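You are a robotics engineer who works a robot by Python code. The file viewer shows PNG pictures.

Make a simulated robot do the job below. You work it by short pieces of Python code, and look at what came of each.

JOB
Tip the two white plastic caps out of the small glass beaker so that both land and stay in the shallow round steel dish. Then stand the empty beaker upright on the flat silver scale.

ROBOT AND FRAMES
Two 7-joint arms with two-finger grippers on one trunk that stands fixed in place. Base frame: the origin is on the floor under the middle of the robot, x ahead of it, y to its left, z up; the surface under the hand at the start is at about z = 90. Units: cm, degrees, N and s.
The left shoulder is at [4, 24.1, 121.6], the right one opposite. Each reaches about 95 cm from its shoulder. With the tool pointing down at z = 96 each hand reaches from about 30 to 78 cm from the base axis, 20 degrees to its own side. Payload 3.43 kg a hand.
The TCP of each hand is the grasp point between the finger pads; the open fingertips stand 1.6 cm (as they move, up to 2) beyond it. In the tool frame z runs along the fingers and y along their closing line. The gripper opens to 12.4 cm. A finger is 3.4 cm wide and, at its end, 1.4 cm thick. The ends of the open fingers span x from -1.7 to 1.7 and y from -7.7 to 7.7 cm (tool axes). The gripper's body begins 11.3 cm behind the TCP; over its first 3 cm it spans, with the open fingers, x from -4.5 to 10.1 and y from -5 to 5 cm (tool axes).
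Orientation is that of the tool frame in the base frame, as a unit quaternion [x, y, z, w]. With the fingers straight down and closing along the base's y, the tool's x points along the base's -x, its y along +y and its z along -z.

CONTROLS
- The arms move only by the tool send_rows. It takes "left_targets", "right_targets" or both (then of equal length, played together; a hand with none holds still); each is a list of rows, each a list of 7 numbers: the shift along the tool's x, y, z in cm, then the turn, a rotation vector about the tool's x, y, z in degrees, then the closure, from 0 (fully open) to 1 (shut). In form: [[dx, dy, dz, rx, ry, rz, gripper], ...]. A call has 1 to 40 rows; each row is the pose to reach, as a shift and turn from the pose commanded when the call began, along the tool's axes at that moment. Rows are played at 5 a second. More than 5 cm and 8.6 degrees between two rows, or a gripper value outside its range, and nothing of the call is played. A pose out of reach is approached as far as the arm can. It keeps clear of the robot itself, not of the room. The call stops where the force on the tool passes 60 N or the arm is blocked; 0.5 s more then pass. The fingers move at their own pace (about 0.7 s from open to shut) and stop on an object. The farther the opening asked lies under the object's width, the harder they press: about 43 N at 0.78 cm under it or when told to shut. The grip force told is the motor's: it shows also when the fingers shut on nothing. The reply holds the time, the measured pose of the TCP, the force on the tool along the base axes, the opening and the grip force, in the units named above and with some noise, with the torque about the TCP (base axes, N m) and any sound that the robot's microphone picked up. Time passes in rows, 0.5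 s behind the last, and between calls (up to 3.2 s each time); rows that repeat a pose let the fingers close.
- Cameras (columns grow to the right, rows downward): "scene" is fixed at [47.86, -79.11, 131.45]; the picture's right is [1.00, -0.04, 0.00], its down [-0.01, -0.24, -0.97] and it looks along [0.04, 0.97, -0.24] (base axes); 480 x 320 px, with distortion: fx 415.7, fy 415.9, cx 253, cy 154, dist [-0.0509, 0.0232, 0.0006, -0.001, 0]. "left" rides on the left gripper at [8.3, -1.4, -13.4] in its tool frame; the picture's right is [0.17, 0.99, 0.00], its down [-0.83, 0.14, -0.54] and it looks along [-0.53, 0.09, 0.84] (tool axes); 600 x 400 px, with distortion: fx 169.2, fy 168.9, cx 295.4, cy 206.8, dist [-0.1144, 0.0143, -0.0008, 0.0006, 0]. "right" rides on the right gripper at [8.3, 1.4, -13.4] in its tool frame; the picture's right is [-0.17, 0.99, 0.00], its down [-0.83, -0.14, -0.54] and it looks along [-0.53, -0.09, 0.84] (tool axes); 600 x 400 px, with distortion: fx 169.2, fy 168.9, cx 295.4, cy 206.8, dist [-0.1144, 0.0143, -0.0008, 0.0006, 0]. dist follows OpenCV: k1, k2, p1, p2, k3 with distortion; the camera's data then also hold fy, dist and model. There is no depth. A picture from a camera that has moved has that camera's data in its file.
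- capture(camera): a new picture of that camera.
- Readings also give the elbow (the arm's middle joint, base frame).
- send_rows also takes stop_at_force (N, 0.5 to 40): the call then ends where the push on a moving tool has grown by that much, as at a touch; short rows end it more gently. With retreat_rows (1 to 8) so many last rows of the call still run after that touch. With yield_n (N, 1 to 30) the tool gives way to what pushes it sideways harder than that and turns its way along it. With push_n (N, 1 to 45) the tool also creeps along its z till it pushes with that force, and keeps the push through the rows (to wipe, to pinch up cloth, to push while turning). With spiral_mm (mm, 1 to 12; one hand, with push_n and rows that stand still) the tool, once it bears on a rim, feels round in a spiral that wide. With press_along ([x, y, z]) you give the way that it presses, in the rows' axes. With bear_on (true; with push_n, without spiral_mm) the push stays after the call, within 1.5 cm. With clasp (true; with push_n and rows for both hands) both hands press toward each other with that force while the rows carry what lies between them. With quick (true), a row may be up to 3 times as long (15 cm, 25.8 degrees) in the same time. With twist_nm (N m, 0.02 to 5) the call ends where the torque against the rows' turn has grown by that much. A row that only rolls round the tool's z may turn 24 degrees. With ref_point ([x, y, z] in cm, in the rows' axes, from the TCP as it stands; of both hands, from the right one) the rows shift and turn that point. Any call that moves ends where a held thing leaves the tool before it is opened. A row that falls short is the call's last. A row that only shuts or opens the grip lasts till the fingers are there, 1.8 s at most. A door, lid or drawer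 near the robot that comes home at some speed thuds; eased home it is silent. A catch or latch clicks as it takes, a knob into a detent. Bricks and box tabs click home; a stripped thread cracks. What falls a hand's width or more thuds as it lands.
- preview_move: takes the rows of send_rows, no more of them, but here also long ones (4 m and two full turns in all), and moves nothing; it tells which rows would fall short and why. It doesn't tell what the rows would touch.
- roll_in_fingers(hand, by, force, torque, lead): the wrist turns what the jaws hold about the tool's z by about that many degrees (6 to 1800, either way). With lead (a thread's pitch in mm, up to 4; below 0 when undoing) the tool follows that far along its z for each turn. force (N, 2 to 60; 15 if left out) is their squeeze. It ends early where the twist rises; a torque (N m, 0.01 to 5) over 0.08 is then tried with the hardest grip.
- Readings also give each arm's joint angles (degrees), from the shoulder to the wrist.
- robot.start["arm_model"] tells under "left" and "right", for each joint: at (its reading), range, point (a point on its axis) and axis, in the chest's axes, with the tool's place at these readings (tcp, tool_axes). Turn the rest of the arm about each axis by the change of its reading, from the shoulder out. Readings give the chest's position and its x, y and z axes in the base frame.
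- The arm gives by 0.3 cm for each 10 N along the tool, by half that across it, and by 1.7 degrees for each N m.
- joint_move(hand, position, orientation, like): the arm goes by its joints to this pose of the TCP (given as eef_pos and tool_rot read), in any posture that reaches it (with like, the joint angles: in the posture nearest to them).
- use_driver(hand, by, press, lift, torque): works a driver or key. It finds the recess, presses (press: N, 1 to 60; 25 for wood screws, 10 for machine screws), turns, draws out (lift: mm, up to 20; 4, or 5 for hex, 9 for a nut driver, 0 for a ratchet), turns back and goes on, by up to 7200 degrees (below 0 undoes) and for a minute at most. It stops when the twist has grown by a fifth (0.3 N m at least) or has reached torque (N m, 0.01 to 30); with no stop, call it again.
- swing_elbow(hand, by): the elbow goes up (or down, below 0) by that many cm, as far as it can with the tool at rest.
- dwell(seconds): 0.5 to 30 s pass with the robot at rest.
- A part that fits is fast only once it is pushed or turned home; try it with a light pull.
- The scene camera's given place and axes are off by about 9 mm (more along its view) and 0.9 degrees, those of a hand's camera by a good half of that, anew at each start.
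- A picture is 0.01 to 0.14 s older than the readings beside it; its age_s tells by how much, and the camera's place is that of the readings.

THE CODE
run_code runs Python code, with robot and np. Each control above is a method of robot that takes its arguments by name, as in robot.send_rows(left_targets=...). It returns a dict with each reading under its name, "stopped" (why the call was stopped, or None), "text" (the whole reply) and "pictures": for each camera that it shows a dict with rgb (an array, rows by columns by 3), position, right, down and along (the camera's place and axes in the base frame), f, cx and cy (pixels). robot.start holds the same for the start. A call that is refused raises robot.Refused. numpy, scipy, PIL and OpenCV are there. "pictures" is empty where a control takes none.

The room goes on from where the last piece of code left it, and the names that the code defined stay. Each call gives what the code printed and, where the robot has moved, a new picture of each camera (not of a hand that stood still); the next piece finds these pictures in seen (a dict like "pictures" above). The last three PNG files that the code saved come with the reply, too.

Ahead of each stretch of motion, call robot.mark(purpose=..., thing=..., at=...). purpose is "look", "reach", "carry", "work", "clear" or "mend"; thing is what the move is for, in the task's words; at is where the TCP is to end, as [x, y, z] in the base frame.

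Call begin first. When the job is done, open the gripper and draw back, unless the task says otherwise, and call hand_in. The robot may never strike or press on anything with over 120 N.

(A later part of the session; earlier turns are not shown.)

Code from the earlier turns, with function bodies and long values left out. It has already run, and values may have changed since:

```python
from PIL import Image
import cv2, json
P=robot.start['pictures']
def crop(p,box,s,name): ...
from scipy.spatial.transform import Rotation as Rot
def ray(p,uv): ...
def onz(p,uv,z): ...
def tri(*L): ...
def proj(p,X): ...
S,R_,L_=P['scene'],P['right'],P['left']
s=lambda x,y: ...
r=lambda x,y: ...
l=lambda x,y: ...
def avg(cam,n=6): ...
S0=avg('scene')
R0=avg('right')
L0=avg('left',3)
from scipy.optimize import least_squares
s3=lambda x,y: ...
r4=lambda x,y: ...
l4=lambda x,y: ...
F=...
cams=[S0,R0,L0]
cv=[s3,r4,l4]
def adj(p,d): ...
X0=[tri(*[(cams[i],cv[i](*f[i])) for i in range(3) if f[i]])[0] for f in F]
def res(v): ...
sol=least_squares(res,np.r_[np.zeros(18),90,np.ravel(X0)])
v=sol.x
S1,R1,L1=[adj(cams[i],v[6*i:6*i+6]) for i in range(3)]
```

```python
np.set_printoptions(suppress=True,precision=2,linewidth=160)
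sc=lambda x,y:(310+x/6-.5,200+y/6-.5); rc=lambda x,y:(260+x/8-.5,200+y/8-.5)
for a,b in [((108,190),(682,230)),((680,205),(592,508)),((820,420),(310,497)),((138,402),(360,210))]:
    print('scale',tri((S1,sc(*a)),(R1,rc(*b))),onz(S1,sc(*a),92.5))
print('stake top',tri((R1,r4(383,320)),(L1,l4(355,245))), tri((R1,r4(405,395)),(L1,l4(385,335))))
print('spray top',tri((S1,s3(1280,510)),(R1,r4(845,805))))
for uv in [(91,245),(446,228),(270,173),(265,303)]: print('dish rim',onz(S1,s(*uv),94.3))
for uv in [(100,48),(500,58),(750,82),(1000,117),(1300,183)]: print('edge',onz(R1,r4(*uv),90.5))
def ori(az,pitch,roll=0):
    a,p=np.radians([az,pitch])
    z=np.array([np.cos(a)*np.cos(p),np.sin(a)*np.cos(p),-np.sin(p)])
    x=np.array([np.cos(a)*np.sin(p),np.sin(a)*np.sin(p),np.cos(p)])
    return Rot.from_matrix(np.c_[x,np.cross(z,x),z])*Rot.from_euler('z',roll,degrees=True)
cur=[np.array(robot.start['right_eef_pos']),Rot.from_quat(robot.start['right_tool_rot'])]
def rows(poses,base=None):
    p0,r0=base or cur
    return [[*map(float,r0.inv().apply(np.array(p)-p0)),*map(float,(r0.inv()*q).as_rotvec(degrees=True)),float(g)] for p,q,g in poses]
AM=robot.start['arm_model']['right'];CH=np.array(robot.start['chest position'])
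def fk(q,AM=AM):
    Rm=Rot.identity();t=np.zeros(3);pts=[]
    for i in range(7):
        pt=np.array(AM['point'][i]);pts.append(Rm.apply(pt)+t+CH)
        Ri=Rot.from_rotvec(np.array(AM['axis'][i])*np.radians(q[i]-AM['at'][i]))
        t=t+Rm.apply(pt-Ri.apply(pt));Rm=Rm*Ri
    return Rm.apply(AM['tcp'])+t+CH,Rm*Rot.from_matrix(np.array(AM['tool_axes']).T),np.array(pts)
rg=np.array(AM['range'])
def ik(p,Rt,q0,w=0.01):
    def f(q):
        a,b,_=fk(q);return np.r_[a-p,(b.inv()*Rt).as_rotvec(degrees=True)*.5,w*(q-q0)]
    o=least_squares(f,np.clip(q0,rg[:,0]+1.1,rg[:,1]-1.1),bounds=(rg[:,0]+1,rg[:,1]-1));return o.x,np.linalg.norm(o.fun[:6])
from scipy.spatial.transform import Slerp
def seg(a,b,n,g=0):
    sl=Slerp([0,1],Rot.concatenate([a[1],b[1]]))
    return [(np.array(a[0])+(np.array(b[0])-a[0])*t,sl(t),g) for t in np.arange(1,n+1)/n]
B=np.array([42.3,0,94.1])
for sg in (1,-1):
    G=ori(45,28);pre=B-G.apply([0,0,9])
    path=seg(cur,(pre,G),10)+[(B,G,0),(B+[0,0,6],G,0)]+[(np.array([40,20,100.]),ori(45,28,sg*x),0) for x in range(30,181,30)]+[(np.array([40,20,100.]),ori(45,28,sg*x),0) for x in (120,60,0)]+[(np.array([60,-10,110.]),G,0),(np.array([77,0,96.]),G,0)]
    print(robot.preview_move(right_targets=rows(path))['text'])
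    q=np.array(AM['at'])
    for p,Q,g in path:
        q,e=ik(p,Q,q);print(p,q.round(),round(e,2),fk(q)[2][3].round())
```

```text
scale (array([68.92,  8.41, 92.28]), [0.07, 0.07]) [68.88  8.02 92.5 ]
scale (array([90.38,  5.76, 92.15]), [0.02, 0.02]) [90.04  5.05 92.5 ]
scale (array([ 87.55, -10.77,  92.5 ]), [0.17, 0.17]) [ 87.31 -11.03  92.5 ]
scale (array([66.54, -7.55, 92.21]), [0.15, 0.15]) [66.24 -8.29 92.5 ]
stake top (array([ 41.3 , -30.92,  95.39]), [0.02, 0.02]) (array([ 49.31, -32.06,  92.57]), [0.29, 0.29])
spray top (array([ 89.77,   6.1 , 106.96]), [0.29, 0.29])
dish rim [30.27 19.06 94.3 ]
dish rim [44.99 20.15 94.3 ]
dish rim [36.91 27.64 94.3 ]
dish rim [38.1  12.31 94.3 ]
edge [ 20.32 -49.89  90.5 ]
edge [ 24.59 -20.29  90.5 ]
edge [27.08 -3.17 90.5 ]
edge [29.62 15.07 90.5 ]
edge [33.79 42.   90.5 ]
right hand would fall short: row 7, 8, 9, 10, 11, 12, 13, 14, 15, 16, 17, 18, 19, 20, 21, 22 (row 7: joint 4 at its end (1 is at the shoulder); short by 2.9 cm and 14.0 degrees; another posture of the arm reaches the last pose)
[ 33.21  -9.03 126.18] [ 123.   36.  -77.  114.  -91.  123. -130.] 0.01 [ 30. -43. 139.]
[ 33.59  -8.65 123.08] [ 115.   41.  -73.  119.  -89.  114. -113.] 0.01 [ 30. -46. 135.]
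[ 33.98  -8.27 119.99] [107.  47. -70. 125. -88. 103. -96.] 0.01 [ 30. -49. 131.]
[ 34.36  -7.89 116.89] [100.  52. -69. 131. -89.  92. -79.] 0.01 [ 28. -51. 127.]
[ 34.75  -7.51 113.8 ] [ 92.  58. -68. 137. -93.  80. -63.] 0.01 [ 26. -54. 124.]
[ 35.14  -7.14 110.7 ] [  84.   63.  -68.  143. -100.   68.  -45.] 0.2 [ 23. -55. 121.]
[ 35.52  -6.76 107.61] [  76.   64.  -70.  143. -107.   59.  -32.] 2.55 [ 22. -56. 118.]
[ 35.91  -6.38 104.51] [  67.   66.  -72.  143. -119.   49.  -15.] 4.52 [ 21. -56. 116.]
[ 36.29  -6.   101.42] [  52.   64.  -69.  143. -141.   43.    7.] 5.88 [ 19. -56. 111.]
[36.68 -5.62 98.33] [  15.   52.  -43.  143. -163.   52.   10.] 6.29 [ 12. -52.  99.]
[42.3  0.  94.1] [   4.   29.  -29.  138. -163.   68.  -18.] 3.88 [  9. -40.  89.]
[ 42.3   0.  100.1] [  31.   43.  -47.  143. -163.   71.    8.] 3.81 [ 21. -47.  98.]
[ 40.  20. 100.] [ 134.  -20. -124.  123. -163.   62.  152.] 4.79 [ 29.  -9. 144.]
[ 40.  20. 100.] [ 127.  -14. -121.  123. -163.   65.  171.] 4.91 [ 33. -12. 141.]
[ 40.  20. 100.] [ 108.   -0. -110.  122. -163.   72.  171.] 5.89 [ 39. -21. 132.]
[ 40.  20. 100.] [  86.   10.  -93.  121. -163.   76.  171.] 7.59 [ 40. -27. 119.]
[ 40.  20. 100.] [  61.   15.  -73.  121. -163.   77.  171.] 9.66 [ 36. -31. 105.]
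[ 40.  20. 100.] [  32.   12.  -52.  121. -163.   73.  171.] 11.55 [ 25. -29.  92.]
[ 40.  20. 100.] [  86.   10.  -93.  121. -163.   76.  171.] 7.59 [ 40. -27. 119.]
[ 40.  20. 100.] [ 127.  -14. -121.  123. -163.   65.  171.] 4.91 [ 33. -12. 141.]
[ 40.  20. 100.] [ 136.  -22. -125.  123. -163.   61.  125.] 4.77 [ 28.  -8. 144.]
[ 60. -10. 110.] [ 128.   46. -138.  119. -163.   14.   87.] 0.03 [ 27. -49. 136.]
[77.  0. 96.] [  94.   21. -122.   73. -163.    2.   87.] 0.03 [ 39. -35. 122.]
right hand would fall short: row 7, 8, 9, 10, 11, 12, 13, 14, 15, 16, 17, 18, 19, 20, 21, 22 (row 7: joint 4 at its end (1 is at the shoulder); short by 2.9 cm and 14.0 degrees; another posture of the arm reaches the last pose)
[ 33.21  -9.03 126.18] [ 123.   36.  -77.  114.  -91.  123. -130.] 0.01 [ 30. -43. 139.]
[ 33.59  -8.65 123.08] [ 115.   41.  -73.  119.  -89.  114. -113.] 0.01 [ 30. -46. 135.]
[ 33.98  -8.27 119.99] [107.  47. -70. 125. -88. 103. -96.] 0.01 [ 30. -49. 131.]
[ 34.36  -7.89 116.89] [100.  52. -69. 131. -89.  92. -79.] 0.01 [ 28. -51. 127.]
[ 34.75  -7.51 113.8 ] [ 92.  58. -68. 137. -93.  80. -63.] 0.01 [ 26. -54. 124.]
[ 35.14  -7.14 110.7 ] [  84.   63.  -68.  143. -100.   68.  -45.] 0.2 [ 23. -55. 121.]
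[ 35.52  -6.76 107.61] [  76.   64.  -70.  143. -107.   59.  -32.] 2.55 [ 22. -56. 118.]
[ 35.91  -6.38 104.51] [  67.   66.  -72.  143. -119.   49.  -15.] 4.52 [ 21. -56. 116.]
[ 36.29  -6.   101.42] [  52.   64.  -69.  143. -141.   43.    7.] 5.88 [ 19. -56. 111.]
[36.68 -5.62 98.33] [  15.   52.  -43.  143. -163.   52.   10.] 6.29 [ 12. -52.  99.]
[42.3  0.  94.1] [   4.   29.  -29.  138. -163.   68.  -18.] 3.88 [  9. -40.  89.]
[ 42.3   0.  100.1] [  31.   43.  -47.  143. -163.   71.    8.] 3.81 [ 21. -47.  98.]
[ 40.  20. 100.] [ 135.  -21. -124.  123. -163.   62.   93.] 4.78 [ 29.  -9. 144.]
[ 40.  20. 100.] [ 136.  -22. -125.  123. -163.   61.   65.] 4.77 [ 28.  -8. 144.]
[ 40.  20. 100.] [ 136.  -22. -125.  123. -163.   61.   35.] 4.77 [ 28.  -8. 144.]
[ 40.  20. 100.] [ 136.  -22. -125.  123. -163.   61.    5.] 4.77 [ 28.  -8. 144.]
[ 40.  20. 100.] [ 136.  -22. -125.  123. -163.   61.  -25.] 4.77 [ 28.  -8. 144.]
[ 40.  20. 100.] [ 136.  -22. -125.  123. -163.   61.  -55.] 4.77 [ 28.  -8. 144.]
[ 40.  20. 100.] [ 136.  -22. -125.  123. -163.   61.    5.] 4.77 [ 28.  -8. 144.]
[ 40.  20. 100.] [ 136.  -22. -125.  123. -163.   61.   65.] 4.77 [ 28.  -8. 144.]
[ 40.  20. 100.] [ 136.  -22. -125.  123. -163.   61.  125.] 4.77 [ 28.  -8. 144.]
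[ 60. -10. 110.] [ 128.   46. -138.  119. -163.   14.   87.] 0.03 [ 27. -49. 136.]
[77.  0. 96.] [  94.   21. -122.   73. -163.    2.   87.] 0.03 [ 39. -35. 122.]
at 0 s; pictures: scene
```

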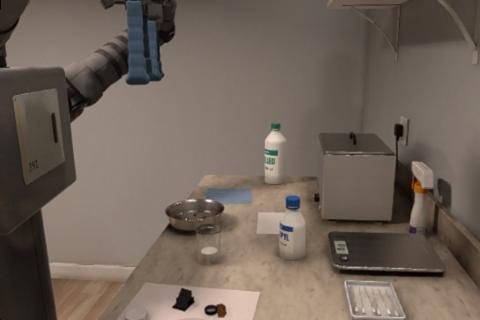

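```python
def ikc(p,Rt,q0,AM=AM):
    rg=np.array(AM['range'])
    def f(q):
        a,b,_=fk(q,AM);m=np.minimum(q-rg[:,0],rg[:,1]-q)
        return np.r_[a-p,(b.inv()*Rt).as_rotvec(degrees=True)*.5,0.01*(q-q0),0.02*np.maximum(0,25-m)]
    o=least_squares(f,np.clip(q0,rg[:,0]+1.1,rg[:,1]-1.1),bounds=(rg[:,0]+1,rg[:,1]-1));return o.x,np.linalg.norm(o.fun[:6])
for az,azp in ((70,75),(85,90)):
  for sg in (-1,):
    G=ori(az,28);pre=B-G.apply([0,0,7])
    path=seg(cur,(pre,G),8)+[(B,G,0),(B+[0,0,6],G,0)]+[(np.array([38,21,100.]),ori(azp,28,sg*x),0) for x in range(45,181,45)]+[(np.array([38,21,102.]),ori(azp,28,sg*x),0) for x in (120,60,0)]+seg((np.array([38,21,102.]),ori(azp,28)),(np.array([77,-1,110.]),ori(60,28)),5)+[(np.array([77,-1,96.]),ori(60,28),0)]
    print(az,sg,robot.preview_move(right_targets=rows(path))['text'])
    q=np.array(AM['at'])
    for p,Q,g in path:
        q,e=ikc(p,Q,q);print(p,q.round(),round(e,2),fk(q)[2][3].round())
```

```text
70 -1 every row is in reach
[ 33.74  -8.96 125.28] [ 121.   36.  -78.  113.  -91.  123. -131.] 0.01 [ 30. -43. 138.]
[ 34.66  -8.51 121.3 ] [ 112.   41.  -75.  117.  -88.  112. -114.] 0.01 [ 31. -46. 133.]
[ 35.58  -8.06 117.31] [102.  47. -73. 122. -87. 101. -98.] 0.01 [ 30. -49. 128.]
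[ 36.5   -7.61 113.33] [ 93.  53. -72. 126. -86.  88. -84.] 0.02 [ 28. -52. 124.]
[ 37.42  -7.16 109.34] [ 83.  58. -72. 130. -87.  73. -70.] 0.02 [ 26. -54. 120.]
[ 38.34  -6.71 105.36] [ 74.  63. -73. 134. -91.  58. -55.] 0.02 [ 23. -55. 117.]
[ 39.27  -6.26 101.37] [  64.   66.  -74.  136. -100.   42.  -36.] 0.03 [ 20. -56. 114.]
[40.19 -5.81 97.39] [  48.   65.  -70.  137. -120.   32.  -11.] 0.05 [ 18. -56. 110.]
[42.3  0.  94.1] [  45.   52.  -70.  131. -134.   37.   -5.] 0.02 [ 22. -51. 105.]
[ 42.3   0.  100.1] [  52.   53.  -67.  135. -131.   43.   -2.] 0.02 [ 24. -52. 108.]
[ 38.  21. 100.] [  64.   18.  -84.  123. -159.   55.  -23.] 0.06 [ 36. -33. 106.]
[ 38.  21. 100.] [  72.   19.  -92.  124. -161.   49.  -56.] 0.04 [ 38. -33. 111.]
[ 38.  21. 100.] [  77.   18.  -96.  124. -163.   46.  -94.] 0.05 [ 39. -33. 113.]
[ 38.  21. 100.] [  77.   18.  -96.  123. -163.   46. -138.] 0.08 [ 39. -33. 113.]
[ 38.  21. 102.] [  62.   17.  -78.  124. -158.   60. -104.] 0.05 [ 36. -32. 105.]
[ 38.  21. 102.] [  49.   14.  -67.  124. -160.   70.  -60.] 0.05 [ 32. -30.  99.]
[ 38.  21. 102.] [  41.   10.  -60.  124. -163.   78.  -10.] 0.05 [ 29. -28.  95.]
[ 45.8  16.6 103.6] [  48.   17.  -57.  119. -149.   71.  -11.] 0.01 [ 32. -32.  99.]
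[ 53.6  12.2 105.2] [  51.   20.  -51.  110. -139.   69.  -19.] 0.01 [ 33. -35. 101.]
[ 61.4   7.8 106.8] [  55.   22.  -47.   99. -130.   68.  -28.] 0.01 [ 34. -35. 104.]
[ 69.2   3.4 108.4] [  60.   21.  -44.   84. -123.   68.  -39.] 0.01 [ 36. -35. 106.]
[ 77.  -1. 110.] [  67.   17.  -42.   65. -118.   70.  -52.] 0.02 [ 38. -33. 110.]
[77. -1. 96.] [  56.   15.  -40.   59. -114.   61.  -63.] 0.01 [ 35. -32. 104.]
85 -1 every row is in reach
[ 33.94  -9.   125.28] [ 121.   36.  -79.  112.  -91.  124. -134.] 0.01 [ 31. -43. 139.]
[ 35.06  -8.6  121.3 ] [ 112.   40.  -77.  114.  -88.  115. -119.] 0.01 [ 32. -45. 134.]
[ 36.17  -8.19 117.31] [ 103.   45.  -75.  117.  -86.  105. -107.] 0.01 [ 31. -48. 129.]
[ 37.29  -7.78 113.33] [ 94.  50. -74. 120. -84.  94. -96.] 0.01 [ 30. -50. 124.]
[ 38.41  -7.38 109.34] [ 85.  54. -74. 122. -83.  82. -85.] 0.01 [ 28. -52. 120.]
[ 39.53  -6.97 105.36] [ 76.  58. -74. 124. -81.  68. -76.] 0.01 [ 25. -54. 117.]
[ 40.64  -6.56 101.37] [ 67.  61. -74. 124. -80.  54. -67.] 0.01 [ 23. -55. 114.]
[41.76 -6.16 97.39] [ 58.  62. -75. 124. -79.  39. -58.] 0.01 [ 21. -55. 112.]
[42.3  0.  94.1] [ 58.  52. -80. 121. -91.  34. -46.] 0.02 [ 25. -51. 109.]
[ 42.3   0.  100.1] [ 64.  54. -77. 125. -92.  38. -39.] 0.01 [ 26. -52. 112.]
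[ 38.  21. 100.] [  70.   21.  -87.  116. -124.   38.  -47.] 0.02 [ 37. -34. 110.]
[ 38.  21. 100.] [  85.   20. -102.  116. -127.   23.  -73.] 0.03 [ 39. -33. 118.]
[ 38.  21. 100.] [  94.   17. -111.  116. -141.   14.  -93.] 0.0 [ 40. -32. 123.]
[ 38.  21. 100.] [  96.   16. -113.  116. -148.   12. -129.] 0.02 [ 40. -32. 124.]
[ 38.  21. 102.] [  87.   20. -101.  117. -124.   23. -102.] 0.01 [ 39. -33. 119.]
[ 38.  21. 102.] [  74.   21.  -87.  117. -123.   38.  -60.] 0.03 [ 38. -34. 112.]
[ 38.  21. 102.] [  61.   19.  -74.  117. -127.   52.  -13.] 0.03 [ 36. -33. 105.]
[ 45.8  16.6 103.6] [  63.   24.  -70.  112. -120.   52.  -18.] 0.01 [ 35. -36. 107.]
[ 53.6  12.2 105.2] [  65.   27.  -66.  104. -113.   52.  -25.] 0.01 [ 35. -38. 108.]
[ 61.4   7.8 106.8] [  67.   28.  -63.   95. -108.   54.  -32.] 0.01 [ 36. -39. 110.]
[ 69.2   3.4 108.4] [  70.   27.  -61.   82. -104.   56.  -39.] 0.01 [ 36. -38. 112.]
[ 77.  -1. 110.] [  75.   23.  -59.   65. -100.   58.  -48.] 0.01 [ 38. -36. 114.]
[77. -1. 96.] [ 63.  20. -57.  59. -97.  50. -60.] 0.01 [ 36. -34. 107.]
at 0 s; pictures: scene
```

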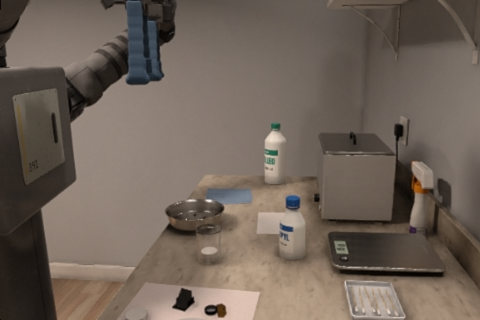

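```python
print('clip top',tri((S1,s3(558,870)),(R1,r4(580,262)),(L1,l4(568,245))))
def sample(fn,vmax=3.6,wmax=7.6,ramp=0.25,nmin=3):
    # fn(t in 0..1)->(pos,Rot,grip); eased rows within the step limits
    ts=np.linspace(0,1,401);Ps=[fn(t) for t in ts]
    c=np.r_[0,np.cumsum([max(np.linalg.norm(b[0]-a[0])/vmax,np.degrees((a[1].inv()*b[1]).magnitude())/wmax,1e-9) for a,b in zip(Ps,Ps[1:])])]
    n=max(nmin,int(np.ceil(c[-1]/(1-ramp))));u=np.arange(1,n+1)/n;k=1/(1-ramp)
    e=np.where(u<ramp,k*u*u/(2*ramp),np.where(u>1-ramp,1-k*(1-u)**2/(2*ramp),k*(u-ramp/2)))
    return [fn(t) for t in np.interp(e*c[-1],c,ts)]
def bez(pts,t):
    pts=[np.array(p,float) for p in pts]
    while len(pts)>1: pts=[a+(b-a)*t for a,b in zip(pts,pts[1:])]
    return pts[0]
def go(path,**kw):
    global cur,last
    last=robot.send_rows(right_targets=rows(path),**kw)
    if last['stopped']: cur=[np.array(last['right_eef_pos']),Rot.from_quat(last['right_tool_rot'])]
    else: cur=[np.array(path[-1][0]),path[-1][1]]
    print('\n'.join(x for x in last['text'].split('\n') if not x.startswith(('left','chest'))))
    print('stopped',last['stopped'],'err',np.array(last['right_eef_pos'])-path[-1][0],(Rot.from_quat(last['right_tool_rot'])*path[-1][1].inv()).as_rotvec(degrees=True))
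    return last
G=ori(80,30);B=np.array([42.3,0,94.2]);pre=B-G.apply([0,0,7.5])
sl=Slerp([0,1],Rot.concatenate([cur[1],G]));p0=cur[0].copy()
path=sample(lambda t:(bez([p0,p0+[4,0,-10],pre-G.apply([0,0,4])+[0,0,3],pre],t),sl(t),0.25*t),ramp=0.2)
print(len(path),robot.preview_move(right_targets=rows(path))['text'])
robot.mark(purpose='reach',thing='small glass beaker',at=B.tolist())
go(path);
```

```text
clip top (array([ 38.79, -15.66,  92.81]), [0.47, 0.33, 0.32])
20 every row is in reach
time: 4.6
right_eef_pos: [41.15, -6.42, 97.99]
right_tool_rot: [0.664, 0.555, 0.383, -0.322]
right_wrist_force: [-0.2, -0.6, 0.0]
right_wrist_torque: [-0.01, -0.01, 0.0]
right_gripper_width: 9.41
right_grip_force: 0.1
right_joint angles: [57.2, 64.4, -74.0, 129.9, -92.0, 37.0, -40.7]
right_elbow: [20.06, -56.05, 112.2]
right joints allow a turn about the tool's z of: [210.0, -130.0]
stopped None err [-0.02 -0.02  0.04] [ 0.1   0.13 -0.14]
at 5 s; pictures: scene, right
```

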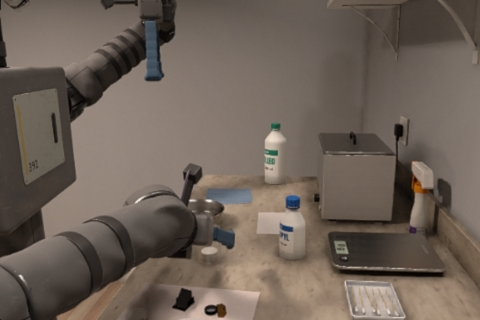

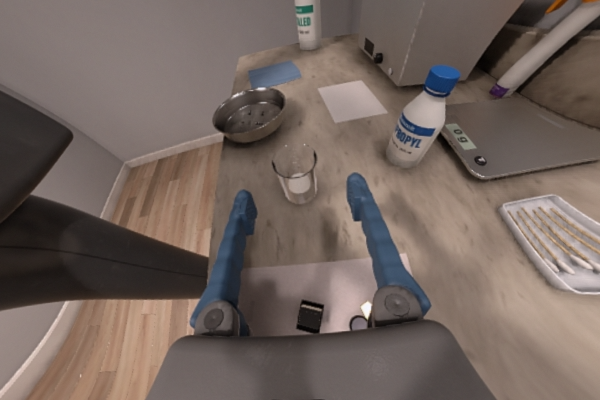

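```python
R2=avg('right',4);L2=avg('left',2)
crop(R2,(200,50,460,230),6,'a.png');crop(R2,(260,130,330,215),12,'b.png');crop(L2,(100,80,340,260),5,'c.png')
```

```text
at 5 s; pictures: a.png, b.png, c.png
```

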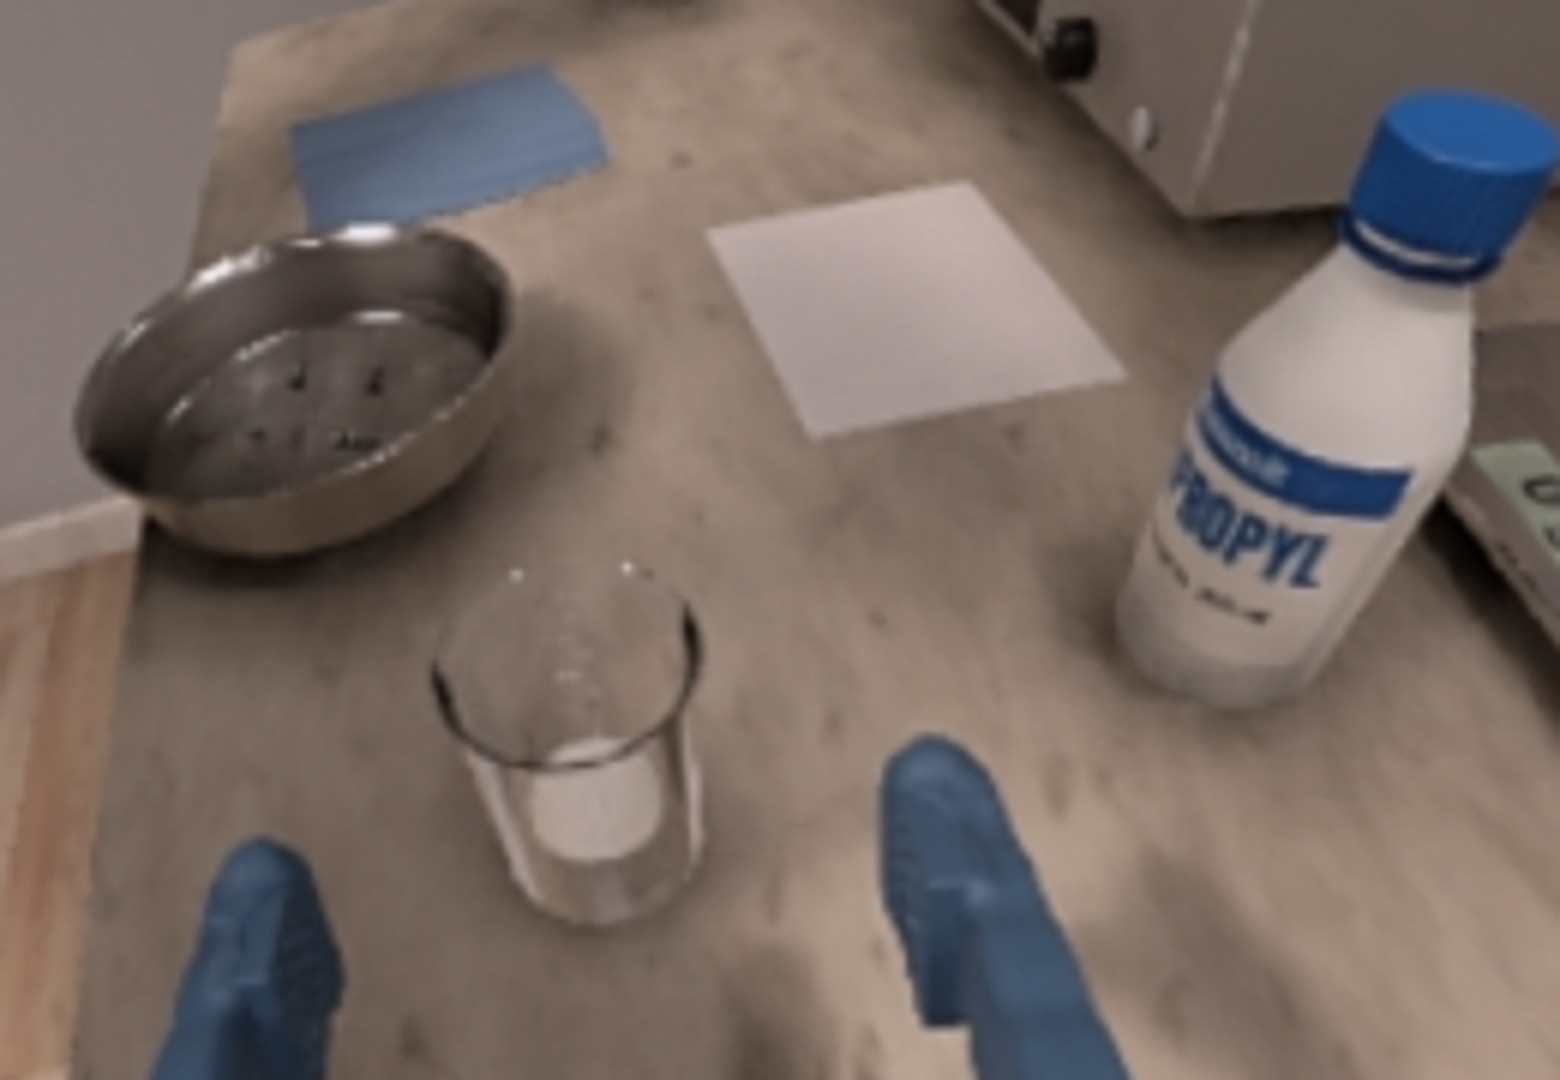

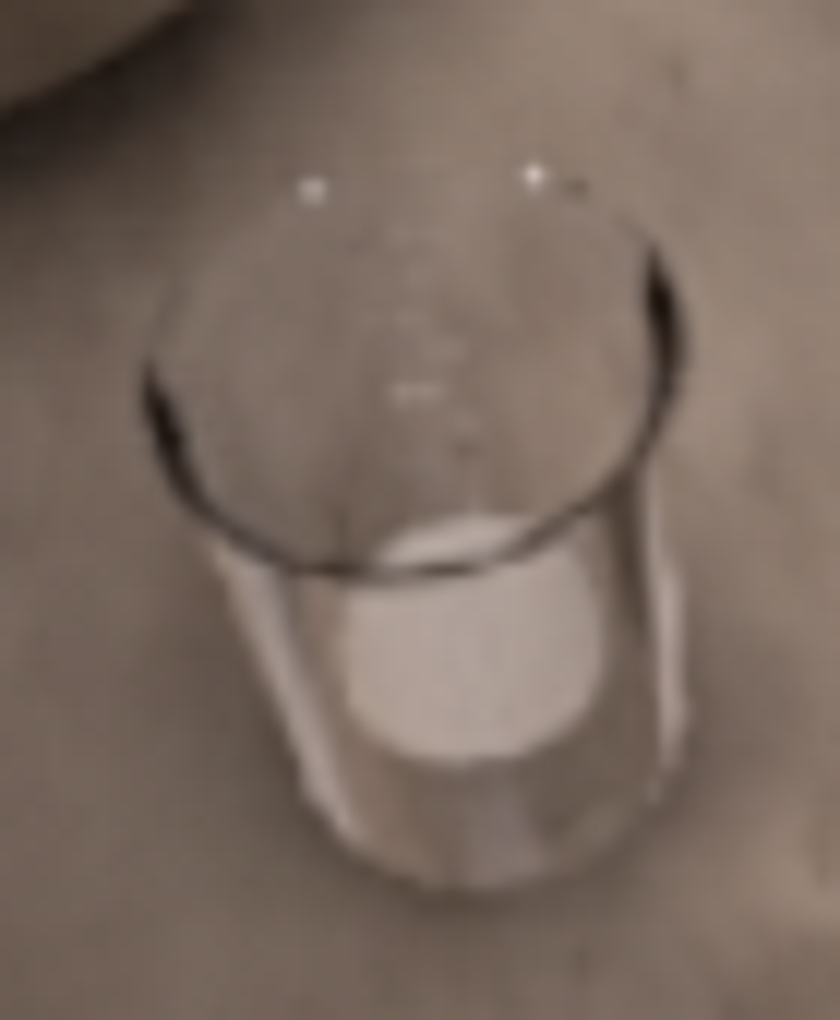

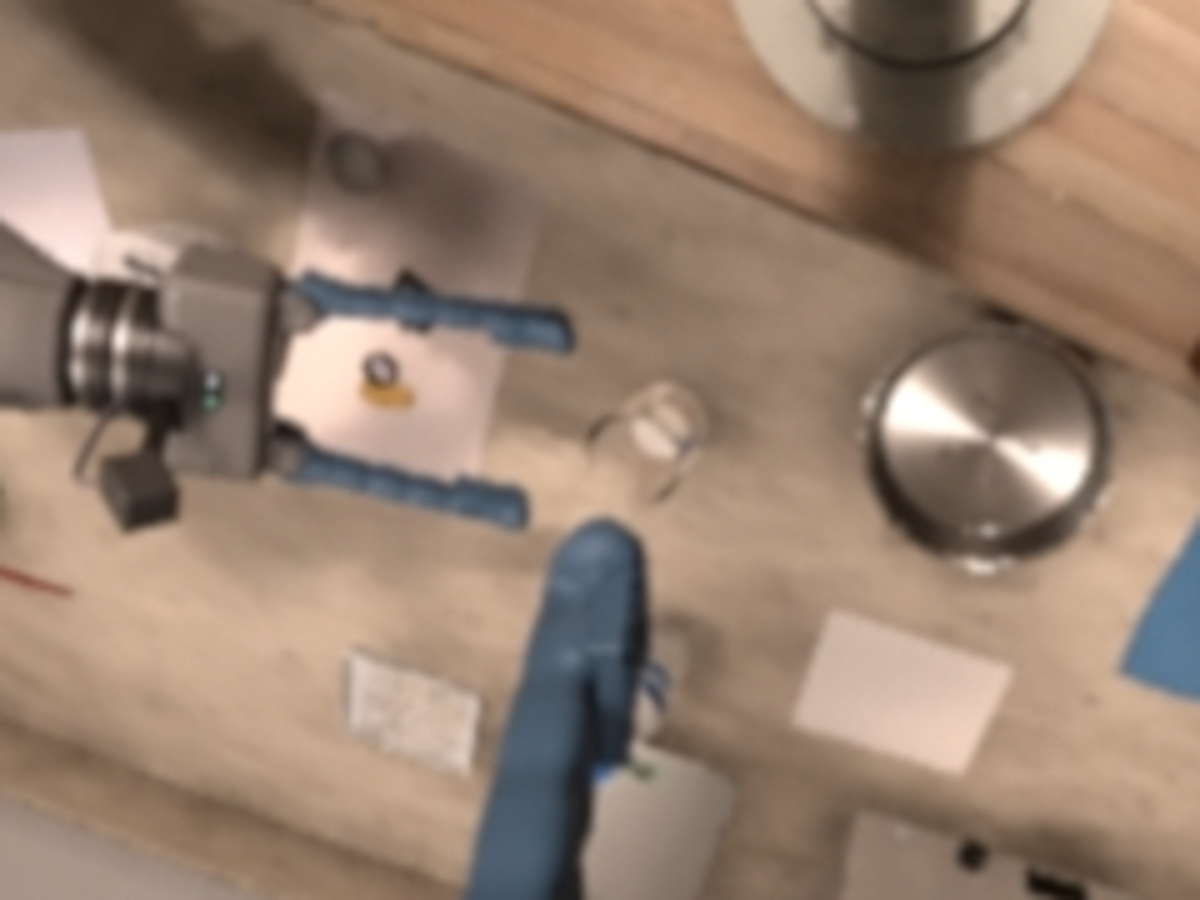

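```python
r6=lambda x,y:(200+x/6-.5,50+y/6-.5); r12=lambda x,y:(260+x/12-.5,130+y/12-.5); l5=lambda x,y:(100+x/5-.5,80+y/5-.5)
def adjc(p,d):
    M=np.c_[p['right'],p['down'],p['along']];return adj(p,np.r_[M@d[:3],M@d[3:]])
ex={4:r6(811,441),5:r6(705,232),6:r6(1129,378),8:r6(288,127),9:r6(610,163),10:r6(548,62),11:r6(234,46),15:r6(1472,133),17:(480.5,160),1:(406,253)}
def circ_res(p,uvs,c,rad):
    return [np.linalg.norm(onz(p,uv,c[2])[:2]-c[:2])-rad for uv in uvs]
rimR=[r12(*a) for a in [(143,390),(175,495),(270,568),(400,588),(520,560),(630,478),(684,350),(660,250),(533,165),(310,180)]]
s16=lambda x,y:(185+x/16-.5,215+y/16-.5)
rimS=[s16(*a) for a in [(175,245),(585,215),(380,143),(380,318)]]
dR=[r6(*a) for a in [(74,420),(110,485),(210,505),(330,478),(440,418),(500,350),(516,295),(480,243),(370,224),(230,257),(130,325)]]
dS=[s(*a) for a in [(91,245),(446,228),(270,173),(265,303)]]
def res2(v):
    cs=[adjc(cams[i],v[6*i:6*i+6]) for i in range(3)];c2=adjc(R2,v[6:12]);zt=v[18];X=v[27:].reshape(-1,3);o=[]
    for j,(f,x) in enumerate(zip(F,X)):
        for i in range(3):
            if f[i]: o+=list((proj(cs[i],x)[0]-cv[i](*f[i]))/0.5)
        if j in ex:o+=list((proj(c2,x)[0]-ex[j])/0.6)
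        if f[3]: o.append((x[2]-zt)/0.1)
    o+=list(np.array(circ_res(c2,rimR,v[19:22],v[22]))/.07)+list(np.array(circ_res(cs[0],rimS,v[19:22],v[22]))/.2)
    o+=list(np.array(circ_res(c2,dR,v[23:26],v[26]))/.15)+list(np.array(circ_res(cs[0],dS,v[23:26],v[26]))/.3)
    o+=list(v[0:3]/0.7)+list(v[3:6]/0.6)+list(v[6:9]/.35)+list(v[9:12]/.35)+list(v[12:15]/.35)+list(v[15:18]/.35)+[(zt-90)/0.7]
    return np.array(o)
sol=least_squares(res2,np.r_[np.zeros(18),90.5,42.3,0,97.4,2.5,37.4,19.3,94.3,7.4,v[19:]]);w=sol.x
print(w[:18].reshape(3,6),'table',w[18],'rim',w[19:23],'dish',w[23:27],sol.cost);print(w[27:].reshape(-1,3)[[15,17,18]])
print('sd',np.sqrt(np.diag(np.linalg.inv(sol.jac.T@sol.jac)))[18:27])
Sx=adjc(S0,w[:6]);Lx=adjc(L0,w[12:18]);c2=adjc(R2,w[6:12])
print('cap top',tri((Sx,s(355,484)),(c2,r12(474,640))))
print('bottom radius',circ_res(c2,[r12(*a) for a in [(345,848),(480,890),(600,850),(665,790)]],np.r_[w[19:21],w[18]+.15],0))
for a,b in [((262,838),(572,335)),((930,735),(527,512))]:
    x,e=tri((c2,r6(*a)),(Lx,l5(*b)));print('finger tip in tool',G.inv().apply(x-last['right_eef_pos']),e)
print('dish floor',tri((c2,r6(318,408)),(Lx,l(650,232)),(adjc(R0,w[6:12]),r(603,225))))
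```

```text
[[ 0.32  0.16 -0.61  0.35 -0.13  0.57]
 [-0.24  0.11  0.12 -0.54  0.04  0.1 ]
 [ 0.07 -0.74  0.06  0.6   0.36  0.18]] table 90.1747378240251 rim [42.16 -0.15 97.01  2.72] dish [37.46 19.   94.3   7.46] 28.66255576115896
[[ 59.53   0.53 102.99]
 [ 69.11  -5.29  92.09]
 [ 69.42  18.03 108.27]]
sd [0.25 0.13 0.26 0.28 0.05 0.16 0.73 0.42 0.16]
cap top (array([42.11, -0.29, 92.29]), [0.05, 0.05])
bottom radius [np.float64(2.4894559646306753), np.float64(2.3985995723575457), np.float64(2.344684697783974), np.float64(2.421960612242111)]
finger tip in tool [ 1.34 -5.66  1.62] [0.31, 0.31]
finger tip in tool [1.4  5.28 1.37] [0.37, 0.37]
dish floor (array([37.46, 19.3 , 91.61]), [0.16, 0.08, 0.23])
at 5 s; pictures: none, as the robot has not moved
```

```python
B=np.array([42.25,-0.15,93.6]);p0=cur[0].copy()
path=sample(lambda t:(p0+(B-p0)*t,G,0.25+0.15*t),vmax=1.9,ramp=.3)
path+=[(B,G,g) for g in (0.5,0.57,0.61,0.635,0.635)]
robot.mark(purpose='reach',thing='small glass beaker',at=B.tolist())
go(path);
```

```text
time: 7.7
right_eef_pos: [42.08, -0.02, 93.62]
right_tool_rot: [0.664, 0.555, 0.383, -0.323]
right_wrist_force: [-0.5, 0.0, 0.2]
right_mean force: [0.05, -0.04, 0.19]
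right_wrist_torque: [0.0, 0.04, 0.02]
right_gripper_width: 4.77
right_grip_force: 7.7
right_joint angles: [55.2, 52.7, -77.8, 125.1, -108.0, 34.7, -28.3]
right_elbow: [24.36, -51.39, 108.37]
right joints allow a turn about the tool's z of: [260.0, -230.0]
stopped None err [-0.17  0.13  0.02] [ 0.17  0.19 -0.09]
at 8 s; pictures: scene, right
```

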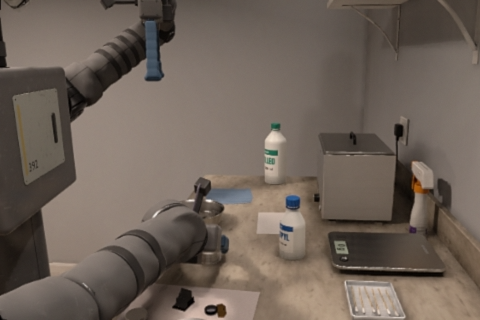

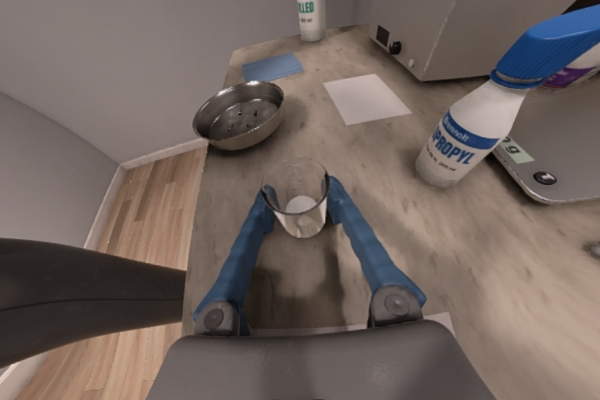

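```python
R3=avg('right',3);S3=avg('scene',3);c3=adjc(R3,w[6:12])
TG=np.array(last['right_eef_pos']);RG=Rot.from_quat(last['right_tool_rot'])
def ring(c,rad,n=40): a=np.linspace(0,2*np.pi,n,endpoint=False);return np.array(c)+rad*np.c_[np.cos(a),np.sin(a),0*a]
def over(p,box,sx,name,*sets):
    im=np.array(Image.fromarray(p['rgb']).crop(box).resize(((box[2]-box[0])*sx,(box[3]-box[1])*sx),Image.BICUBIC))
    for X in sets:
        for u in proj(p,X): cv2.circle(im,(int((u[0]+.5-box[0])*sx),int((u[1]+.5-box[1])*sx)),2,(0,255,0),-1)
    Image.fromarray(im).save(name)
over(c3,(180,70,360,250),6,'a.png',ring(w[19:22],w[22]),ring([*w[19:21],w[18]+.15],2.42),ring(w[23:26],w[26]))
crop(S3,(140,160,260,290),8,'b.png')
x,e=tri((Sx,(193,167)),(Lx,l5(135,485)));print('camera top in tool',G.inv().apply(x-pre),e)
```

```text
camera top in tool [  9.66   1.17 -15.23] [0.34, 0.34]
at 8 s; pictures: a.png, b.png
```

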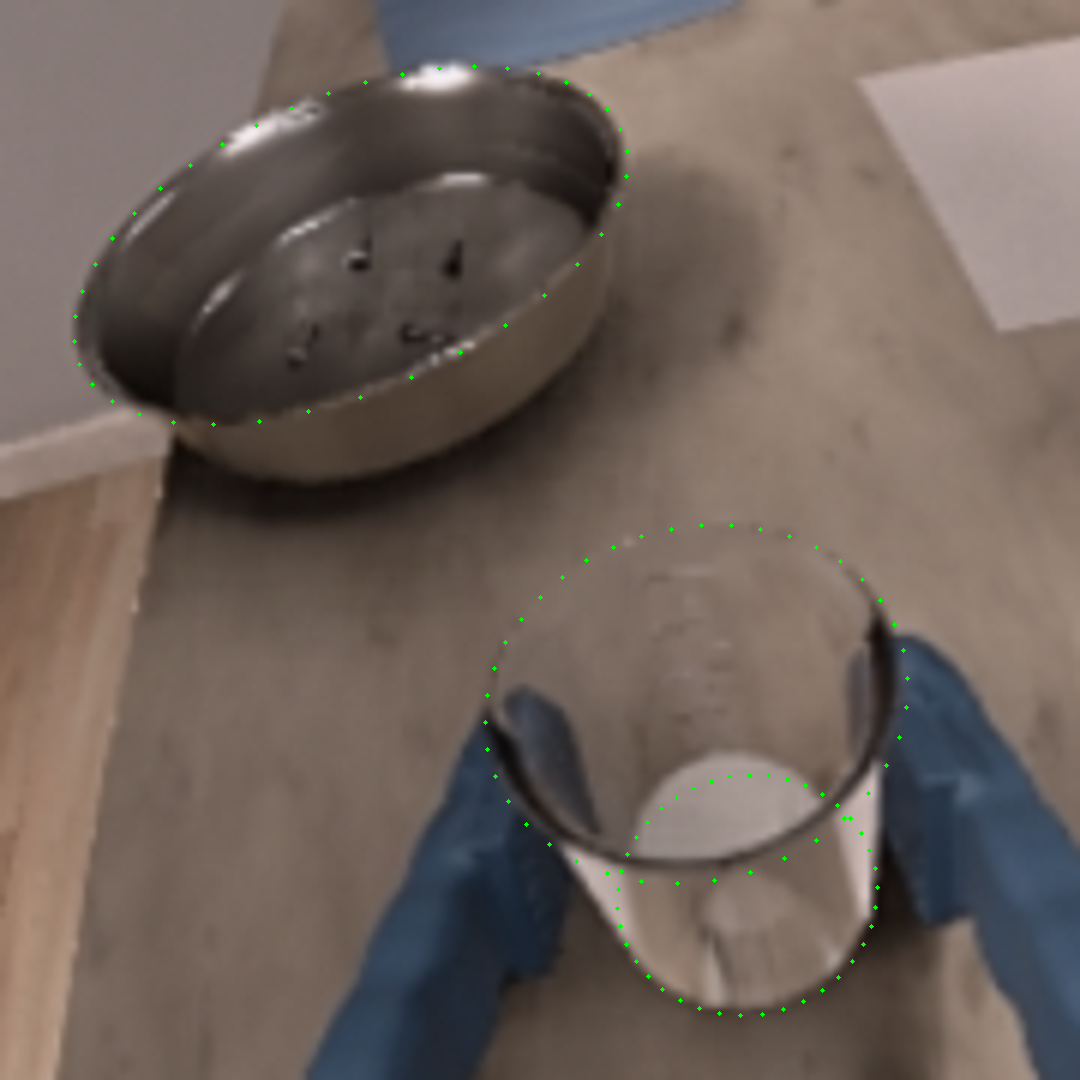

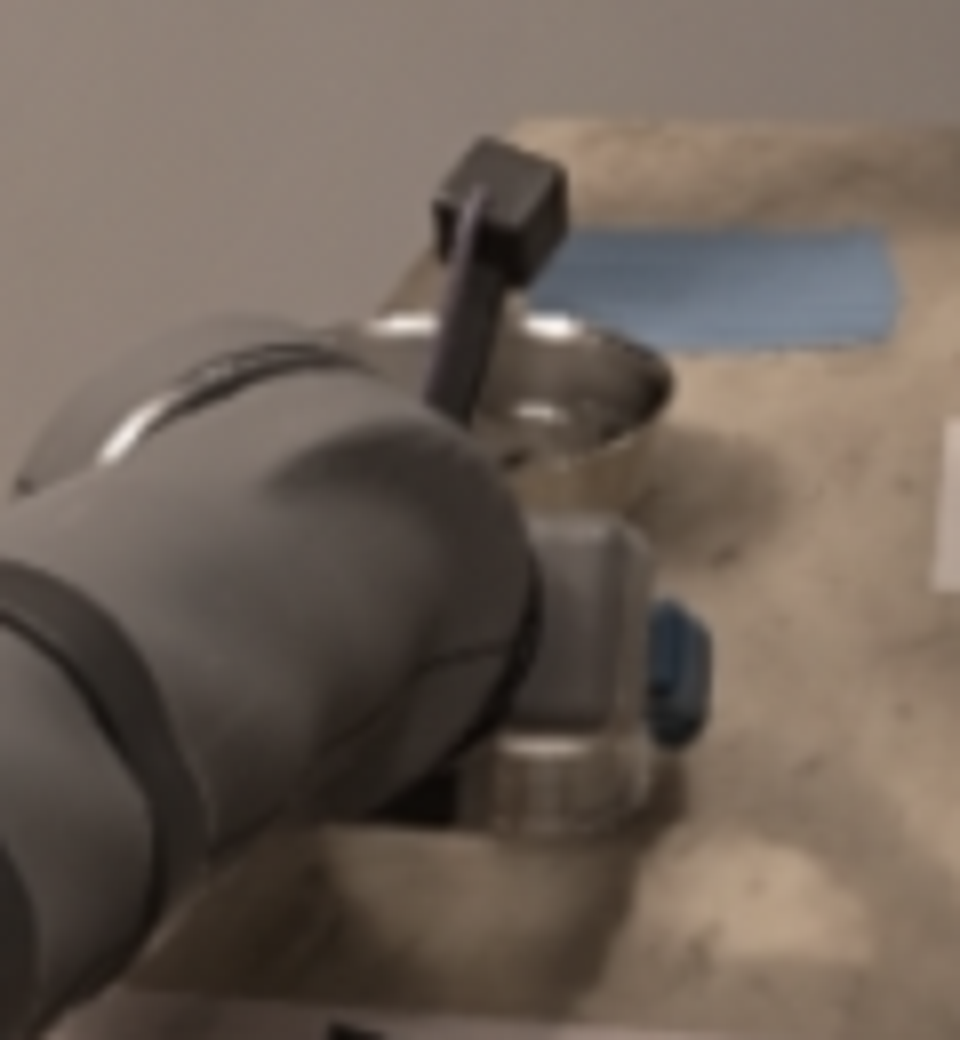

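```python
ZT=90.17;DC=np.array([37.46,19.1]);DR=7.46;DZ=94.3
aT=RG.inv().apply([0,0,1]);rimT=RG.inv().apply(np.array([42.12,-0.05,97.0])-TG);botT=rimT-aT*(97.0-ZT)
beakT=np.vstack([RG.inv().apply(ring([42.12,-0.05,z],2.7 if z>96.9 else 2.5)-TG) for z in np.linspace(ZT,97,10)])
fingT=np.array([[x,sy*y,z] for x in(-1.7,0,1.7) for sy in(-1,1) for z in np.linspace(-11,2,14) for y in(2.4,4.2+max(0,-z)*.13)])
bodyT=np.array([[x,y,z] for x in(-4.5,0,4.5) for y in(-5.5,0,5.5) for z in(-11.3,-14,-17)]+[[x,y,z] for x in(7,11.3) for y in(-.6,3.4) for z in(-12,-17)])
def clear(p,Q):
    o=[]
    for T in (beakT,fingT,bodyT):
        X=Q.apply(T)+p;rr=np.linalg.norm(X[:,:2]-DC,axis=1)
        prof=np.array([[a,91.8] for a in np.linspace(0,6,13)]+[[6+(DR-6)*t,91.8+(DZ-91.8)*t] for t in np.linspace(0,1,8)])
        o.append(min(np.min(np.hypot(rr[:,None]-prof[:,0],X[:,2:3]-prof[:,1])),X[:,2].min()-ZT))
    return np.array(o)
def pourpose(rho,pitch=None,lz=None):
    Q=ori(88,np.interp(rho,[110,170],[30,26]) if pitch is None else pitch,-rho);a=Q.apply(aT)
    d=np.r_[a[:2]/np.linalg.norm(a[:2]),0];n=np.array([0,0,-1.])+a*a[2];n/=np.linalg.norm(n)
    lip=np.r_[DC-2.0*d[:2],np.interp(rho,[60,90,110,130,170],[99.3,97.0,95.5,94.6,94.5]) if lz is None else lz]
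    return lip-2.7*n-Q.apply(rimT),Q
for rho in range(60,171,10):
    p,Q=pourpose(rho);a=Q.apply(aT);print(rho,p,'tilt',round(np.degrees(np.arccos(a[2]))),'dir',round(np.degrees(np.arctan2(a[1],a[0]))),clear(p,Q))
GR=0.662
p1,Q1=pourpose(60);p0=cur[0].copy()
def carry(t):
    u=np.clip((t-.2)/.8,0,1);u=u*u*(2-u)
    return bez([p0,p0+[0,0,7],p1+[0,-10,1.5],p1],t),ori(80+8*u,30,-60*u),GR
pathC=[(p0,G,GR)]*2+sample(carry,vmax=2.6,wmax=7.5,ramp=.2)
print(len(pathC),np.array([clear(p,Q) for p,Q,g in pathC]).T)
rhos=60+np.cumsum([3,6,7.5,7.5,7.5,7,6.5,6,5.5,5,4.5,4,4,3.5,3.5,3.5,3.5,3.5,3.5,3.5,3.5,3.5,3,2]);print(rhos)
pathP=[(*pourpose(x),GR) for x in rhos]
print(robot.preview_move(right_targets=rows(pathC[::2]+pathP))['text'])
```

```text
60 [43.57 20.63 99.28] tilt 52 dir -166 [0.91 1.66 7.37]
70 [43.43 20.96 99.13] tilt 60 dir -163 [1.12 1.   7.  ]
80 [43.19 21.27 98.95] tilt 68 dir -159 [1.39 0.43 6.69]
90 [42.85 21.56 98.74] tilt 76 dir -155 [1.48 0.19 5.87]
100 [42.42 21.82 98.49] tilt 83 dir -151 [1.55 0.33 5.19]
110 [41.92 22.05 98.19] tilt 91 dir -146 [1.47 0.55 4.65]
120 [41.35 22.22 98.14] tilt 98 dir -141 [1.7  0.53 4.37]
130 [40.73 22.33 98.02] tilt 105 dir -135 [1.88 0.5  4.2 ]
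140 [40.1  22.39 98.26] tilt 111 dir -128 [2.41 0.83 4.41]
150 [39.45 22.41 98.42] tilt 116 dir -121 [2.75 1.42 4.67]
160 [38.82 22.4  98.53] tilt 120 dir -112 [2.73 1.63 4.08]
170 [38.2  22.37 98.59] tilt 123 dir -102 [2.7  1.9  3.58]
16 [[-0.03 -0.03  0.41  1.7   3.55  4.85  5.3   3.99  2.91  2.1   1.6   1.39  1.31  1.17  0.97  0.91]
 [ 0.96  0.96  1.4   2.69  4.54  5.74  5.59  4.23  2.95  1.88  1.42  1.78  2.15  2.13  1.79  1.66]
 [ 5.18  5.18  5.62  6.91  8.77  9.9  10.2  10.15  9.98  9.76  9.53  9.3   9.07  8.48  7.64  7.37]]
[ 63.   69.   76.5  84.   91.5  98.5 105.  111.  116.5 121.5 126.  130.  134.  137.5 141.  144.5 148.  151.5 155.  158.5 162.  165.5 168.5 170.5]
every row is in reach
at 8 s; pictures: scene
```

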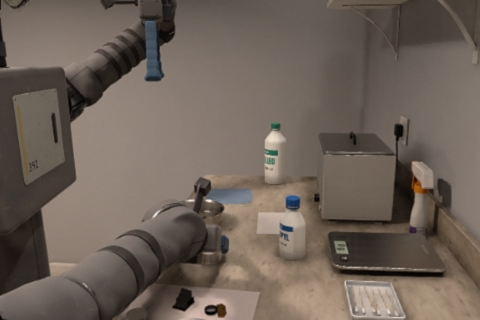

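```python
from scipy.interpolate import PchipInterpolator as PC
fp=PC([60,115,150,170],[35,40,36,26]);fz=PC([60,90,110,130,150,170],[101.6,99.2,97.5,95.7,94.5,94.4])
def pourpose(rho,pitch=None,lz=None):
    Q=ori(88,float(fp(rho)) if pitch is None else pitch,-rho);a=Q.apply(aT)
    d=np.r_[a[:2]/np.linalg.norm(a[:2]),0];n=np.array([0,0,-1.])+a*a[2];n/=np.linalg.norm(n)
    lip=np.r_[DC-1.8*d[:2],float(fz(rho)) if lz is None else lz]
    return lip-2.7*n-Q.apply(rimT),Q
p1,Q1=pourpose(60)
def carry(t):
    u=np.clip((t-.2)/.8,0,1);u=u*u*(2-u)
    return bez([p0,p0+[0,0,7],p1+[0,-10,.7],p1],t),ori(80+8*u,30+5*u,-60*u),GR
pathC=[(p0,G,GR)]*2+sample(carry,vmax=2.6,wmax=7.5,ramp=.2)
print(np.array([clear(p,Q) for p,Q,g in pathC]).T)
rhos=[63,69,76.5,84,91.5,99,106.5,114,121,127.5,133,138,142,145.5,148.5,151.3,154,156.5,159,161.3,163.5,165.6,167.5,169,170]
pathP=[(*pourpose(x),GR) for x in rhos]
for x,(p,Q,g) in zip(rhos,pathP):
    a=Q.apply(aT);print(x,p,'tilt',round(np.degrees(np.arccos(a[2]))),'dir',round(np.degrees(np.arctan2(a[1],a[0]))),clear(p,Q))
print(robot.preview_move(right_targets=rows(pathC[::2]+pathP))['text'])
```

```text
[[-0.03 -0.03  0.41  1.72  3.67  5.2   5.77  4.69  3.89  3.37  3.12  3.08  3.17  3.19  3.14  3.11]
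 [ 0.96  0.96  1.4   2.71  4.66  6.1   6.19  5.02  4.03  3.28  2.9   2.96  3.26  3.39  3.26  3.17]
 [ 5.18  5.18  5.63  6.94  8.88 10.32 11.03 11.34 11.51 11.63 11.73 11.82 11.92 11.06 10.44 10.24]]
63 [ 43.44  20.26 101.42] tilt 53 dir -169 [ 3.08  2.97 10.39]
69 [ 43.38  20.45 101.28] tilt 57 dir -167 [ 3.06  2.62 10.35]
76.5 [ 43.25  20.74 101.09] tilt 62 dir -164 [ 3.06  2.26 10.23]
84 [ 43.06  21.04 100.86] tilt 68 dir -161 [ 3.08  2.01 10.  ]
91.5 [ 42.82  21.35 100.61] tilt 73 dir -157 [3.1  1.85 9.44]
99 [ 42.52  21.65 100.33] tilt 78 dir -153 [3.09 1.76 8.89]
106.5 [ 42.17  21.93 100.  ] tilt 83 dir -149 [2.95 1.73 8.34]
114 [41.78 22.18 99.63] tilt 87 dir -144 [2.78 1.57 7.8 ]
121 [41.38 22.38 99.21] tilt 92 dir -140 [2.54 1.27 7.27]
127.5 [40.98 22.53 98.85] tilt 95 dir -136 [2.32 1.07 6.81]
133 [40.63 22.62 98.61] tilt 99 dir -132 [2.22 0.97 6.49]
138 [40.3  22.68 98.37] tilt 102 dir -128 [2.12 0.9  6.19]
142 [40.04 22.71 98.21] tilt 104 dir -125 [2.06 0.88 5.99]
145.5 [39.81 22.73 98.11] tilt 106 dir -123 [2.07 0.92 5.81]
148.5 [39.6  22.73 98.08] tilt 108 dir -120 [2.13 1.01 5.65]
151.3 [39.42 22.72 98.11] tilt 109 dir -118 [2.24 1.16 5.55]
154 [39.23 22.7  98.16] tilt 111 dir -116 [2.38 1.33 5.45]
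156.5 [39.06 22.65 98.21] tilt 113 dir -114 [2.52 1.49 5.36]
159 [38.89 22.59 98.26] tilt 114 dir -112 [2.64 1.56 5.28]
161.3 [38.73 22.52 98.31] tilt 116 dir -110 [2.63 1.61 5.09]
163.5 [38.58 22.44 98.35] tilt 118 dir -108 [2.62 1.69 4.68]
165.6 [38.44 22.36 98.4 ] tilt 120 dir -106 [2.62 1.77 4.29]
167.5 [38.32 22.28 98.44] tilt 121 dir -104 [2.61 1.84 3.94]
169 [38.22 22.22 98.47] tilt 123 dir -103 [2.61 1.91 3.66]
170 [38.16 22.18 98.49] tilt 123 dir -102 [2.61 1.96 3.48]
every row is in reach
at 8 s; pictures: scene
```

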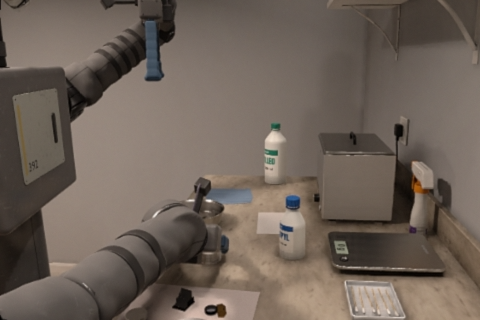

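```python
fz=PC([60,90,110,130,150,170],[101.6,99.2,97.6,96.0,94.8,94.3])
robot.mark(purpose='carry',thing='small glass beaker',at=p1.tolist())
go(pathC)
L3=avg('left',2);over(adjc(L3,w[12:18]),(200,100,360,230),7,'a.png',ring(w[23:26],w[26]),cur[1].apply(beakT[-40:])+cur[0])
R4=avg('right',2);over(adjc(R4,w[6:12]),(170,90,400,290),5,'b.png',ring(w[23:26],w[26]),cur[1].apply(beakT[-40:])+last['right_eef_pos'])
```

```text
time: 12.0
right_eef_pos: [43.46, 20.09, 101.33]
right_tool_rot: [0.248, 0.851, 0.45, -0.112]
right_wrist_force: [-0.1, -0.4, -0.3]
right_wrist_torque: [-0.03, -0.01, 0.03]
right_gripper_width: 4.77
right_grip_force: 23.9
right_joint angles: [79.4, 19.3, -88.4, 108.6, -112.8, 42.1, -68.4]
right_elbow: [38.96, -33.44, 115.0]
right joints allow a turn about the tool's z of: [290.0, -200.0]
stopped None err [ 0.   -0.08 -0.15] [ 0.24  0.17 -0.4 ]
at 12 s; pictures: scene, right, a.png, b.png
```

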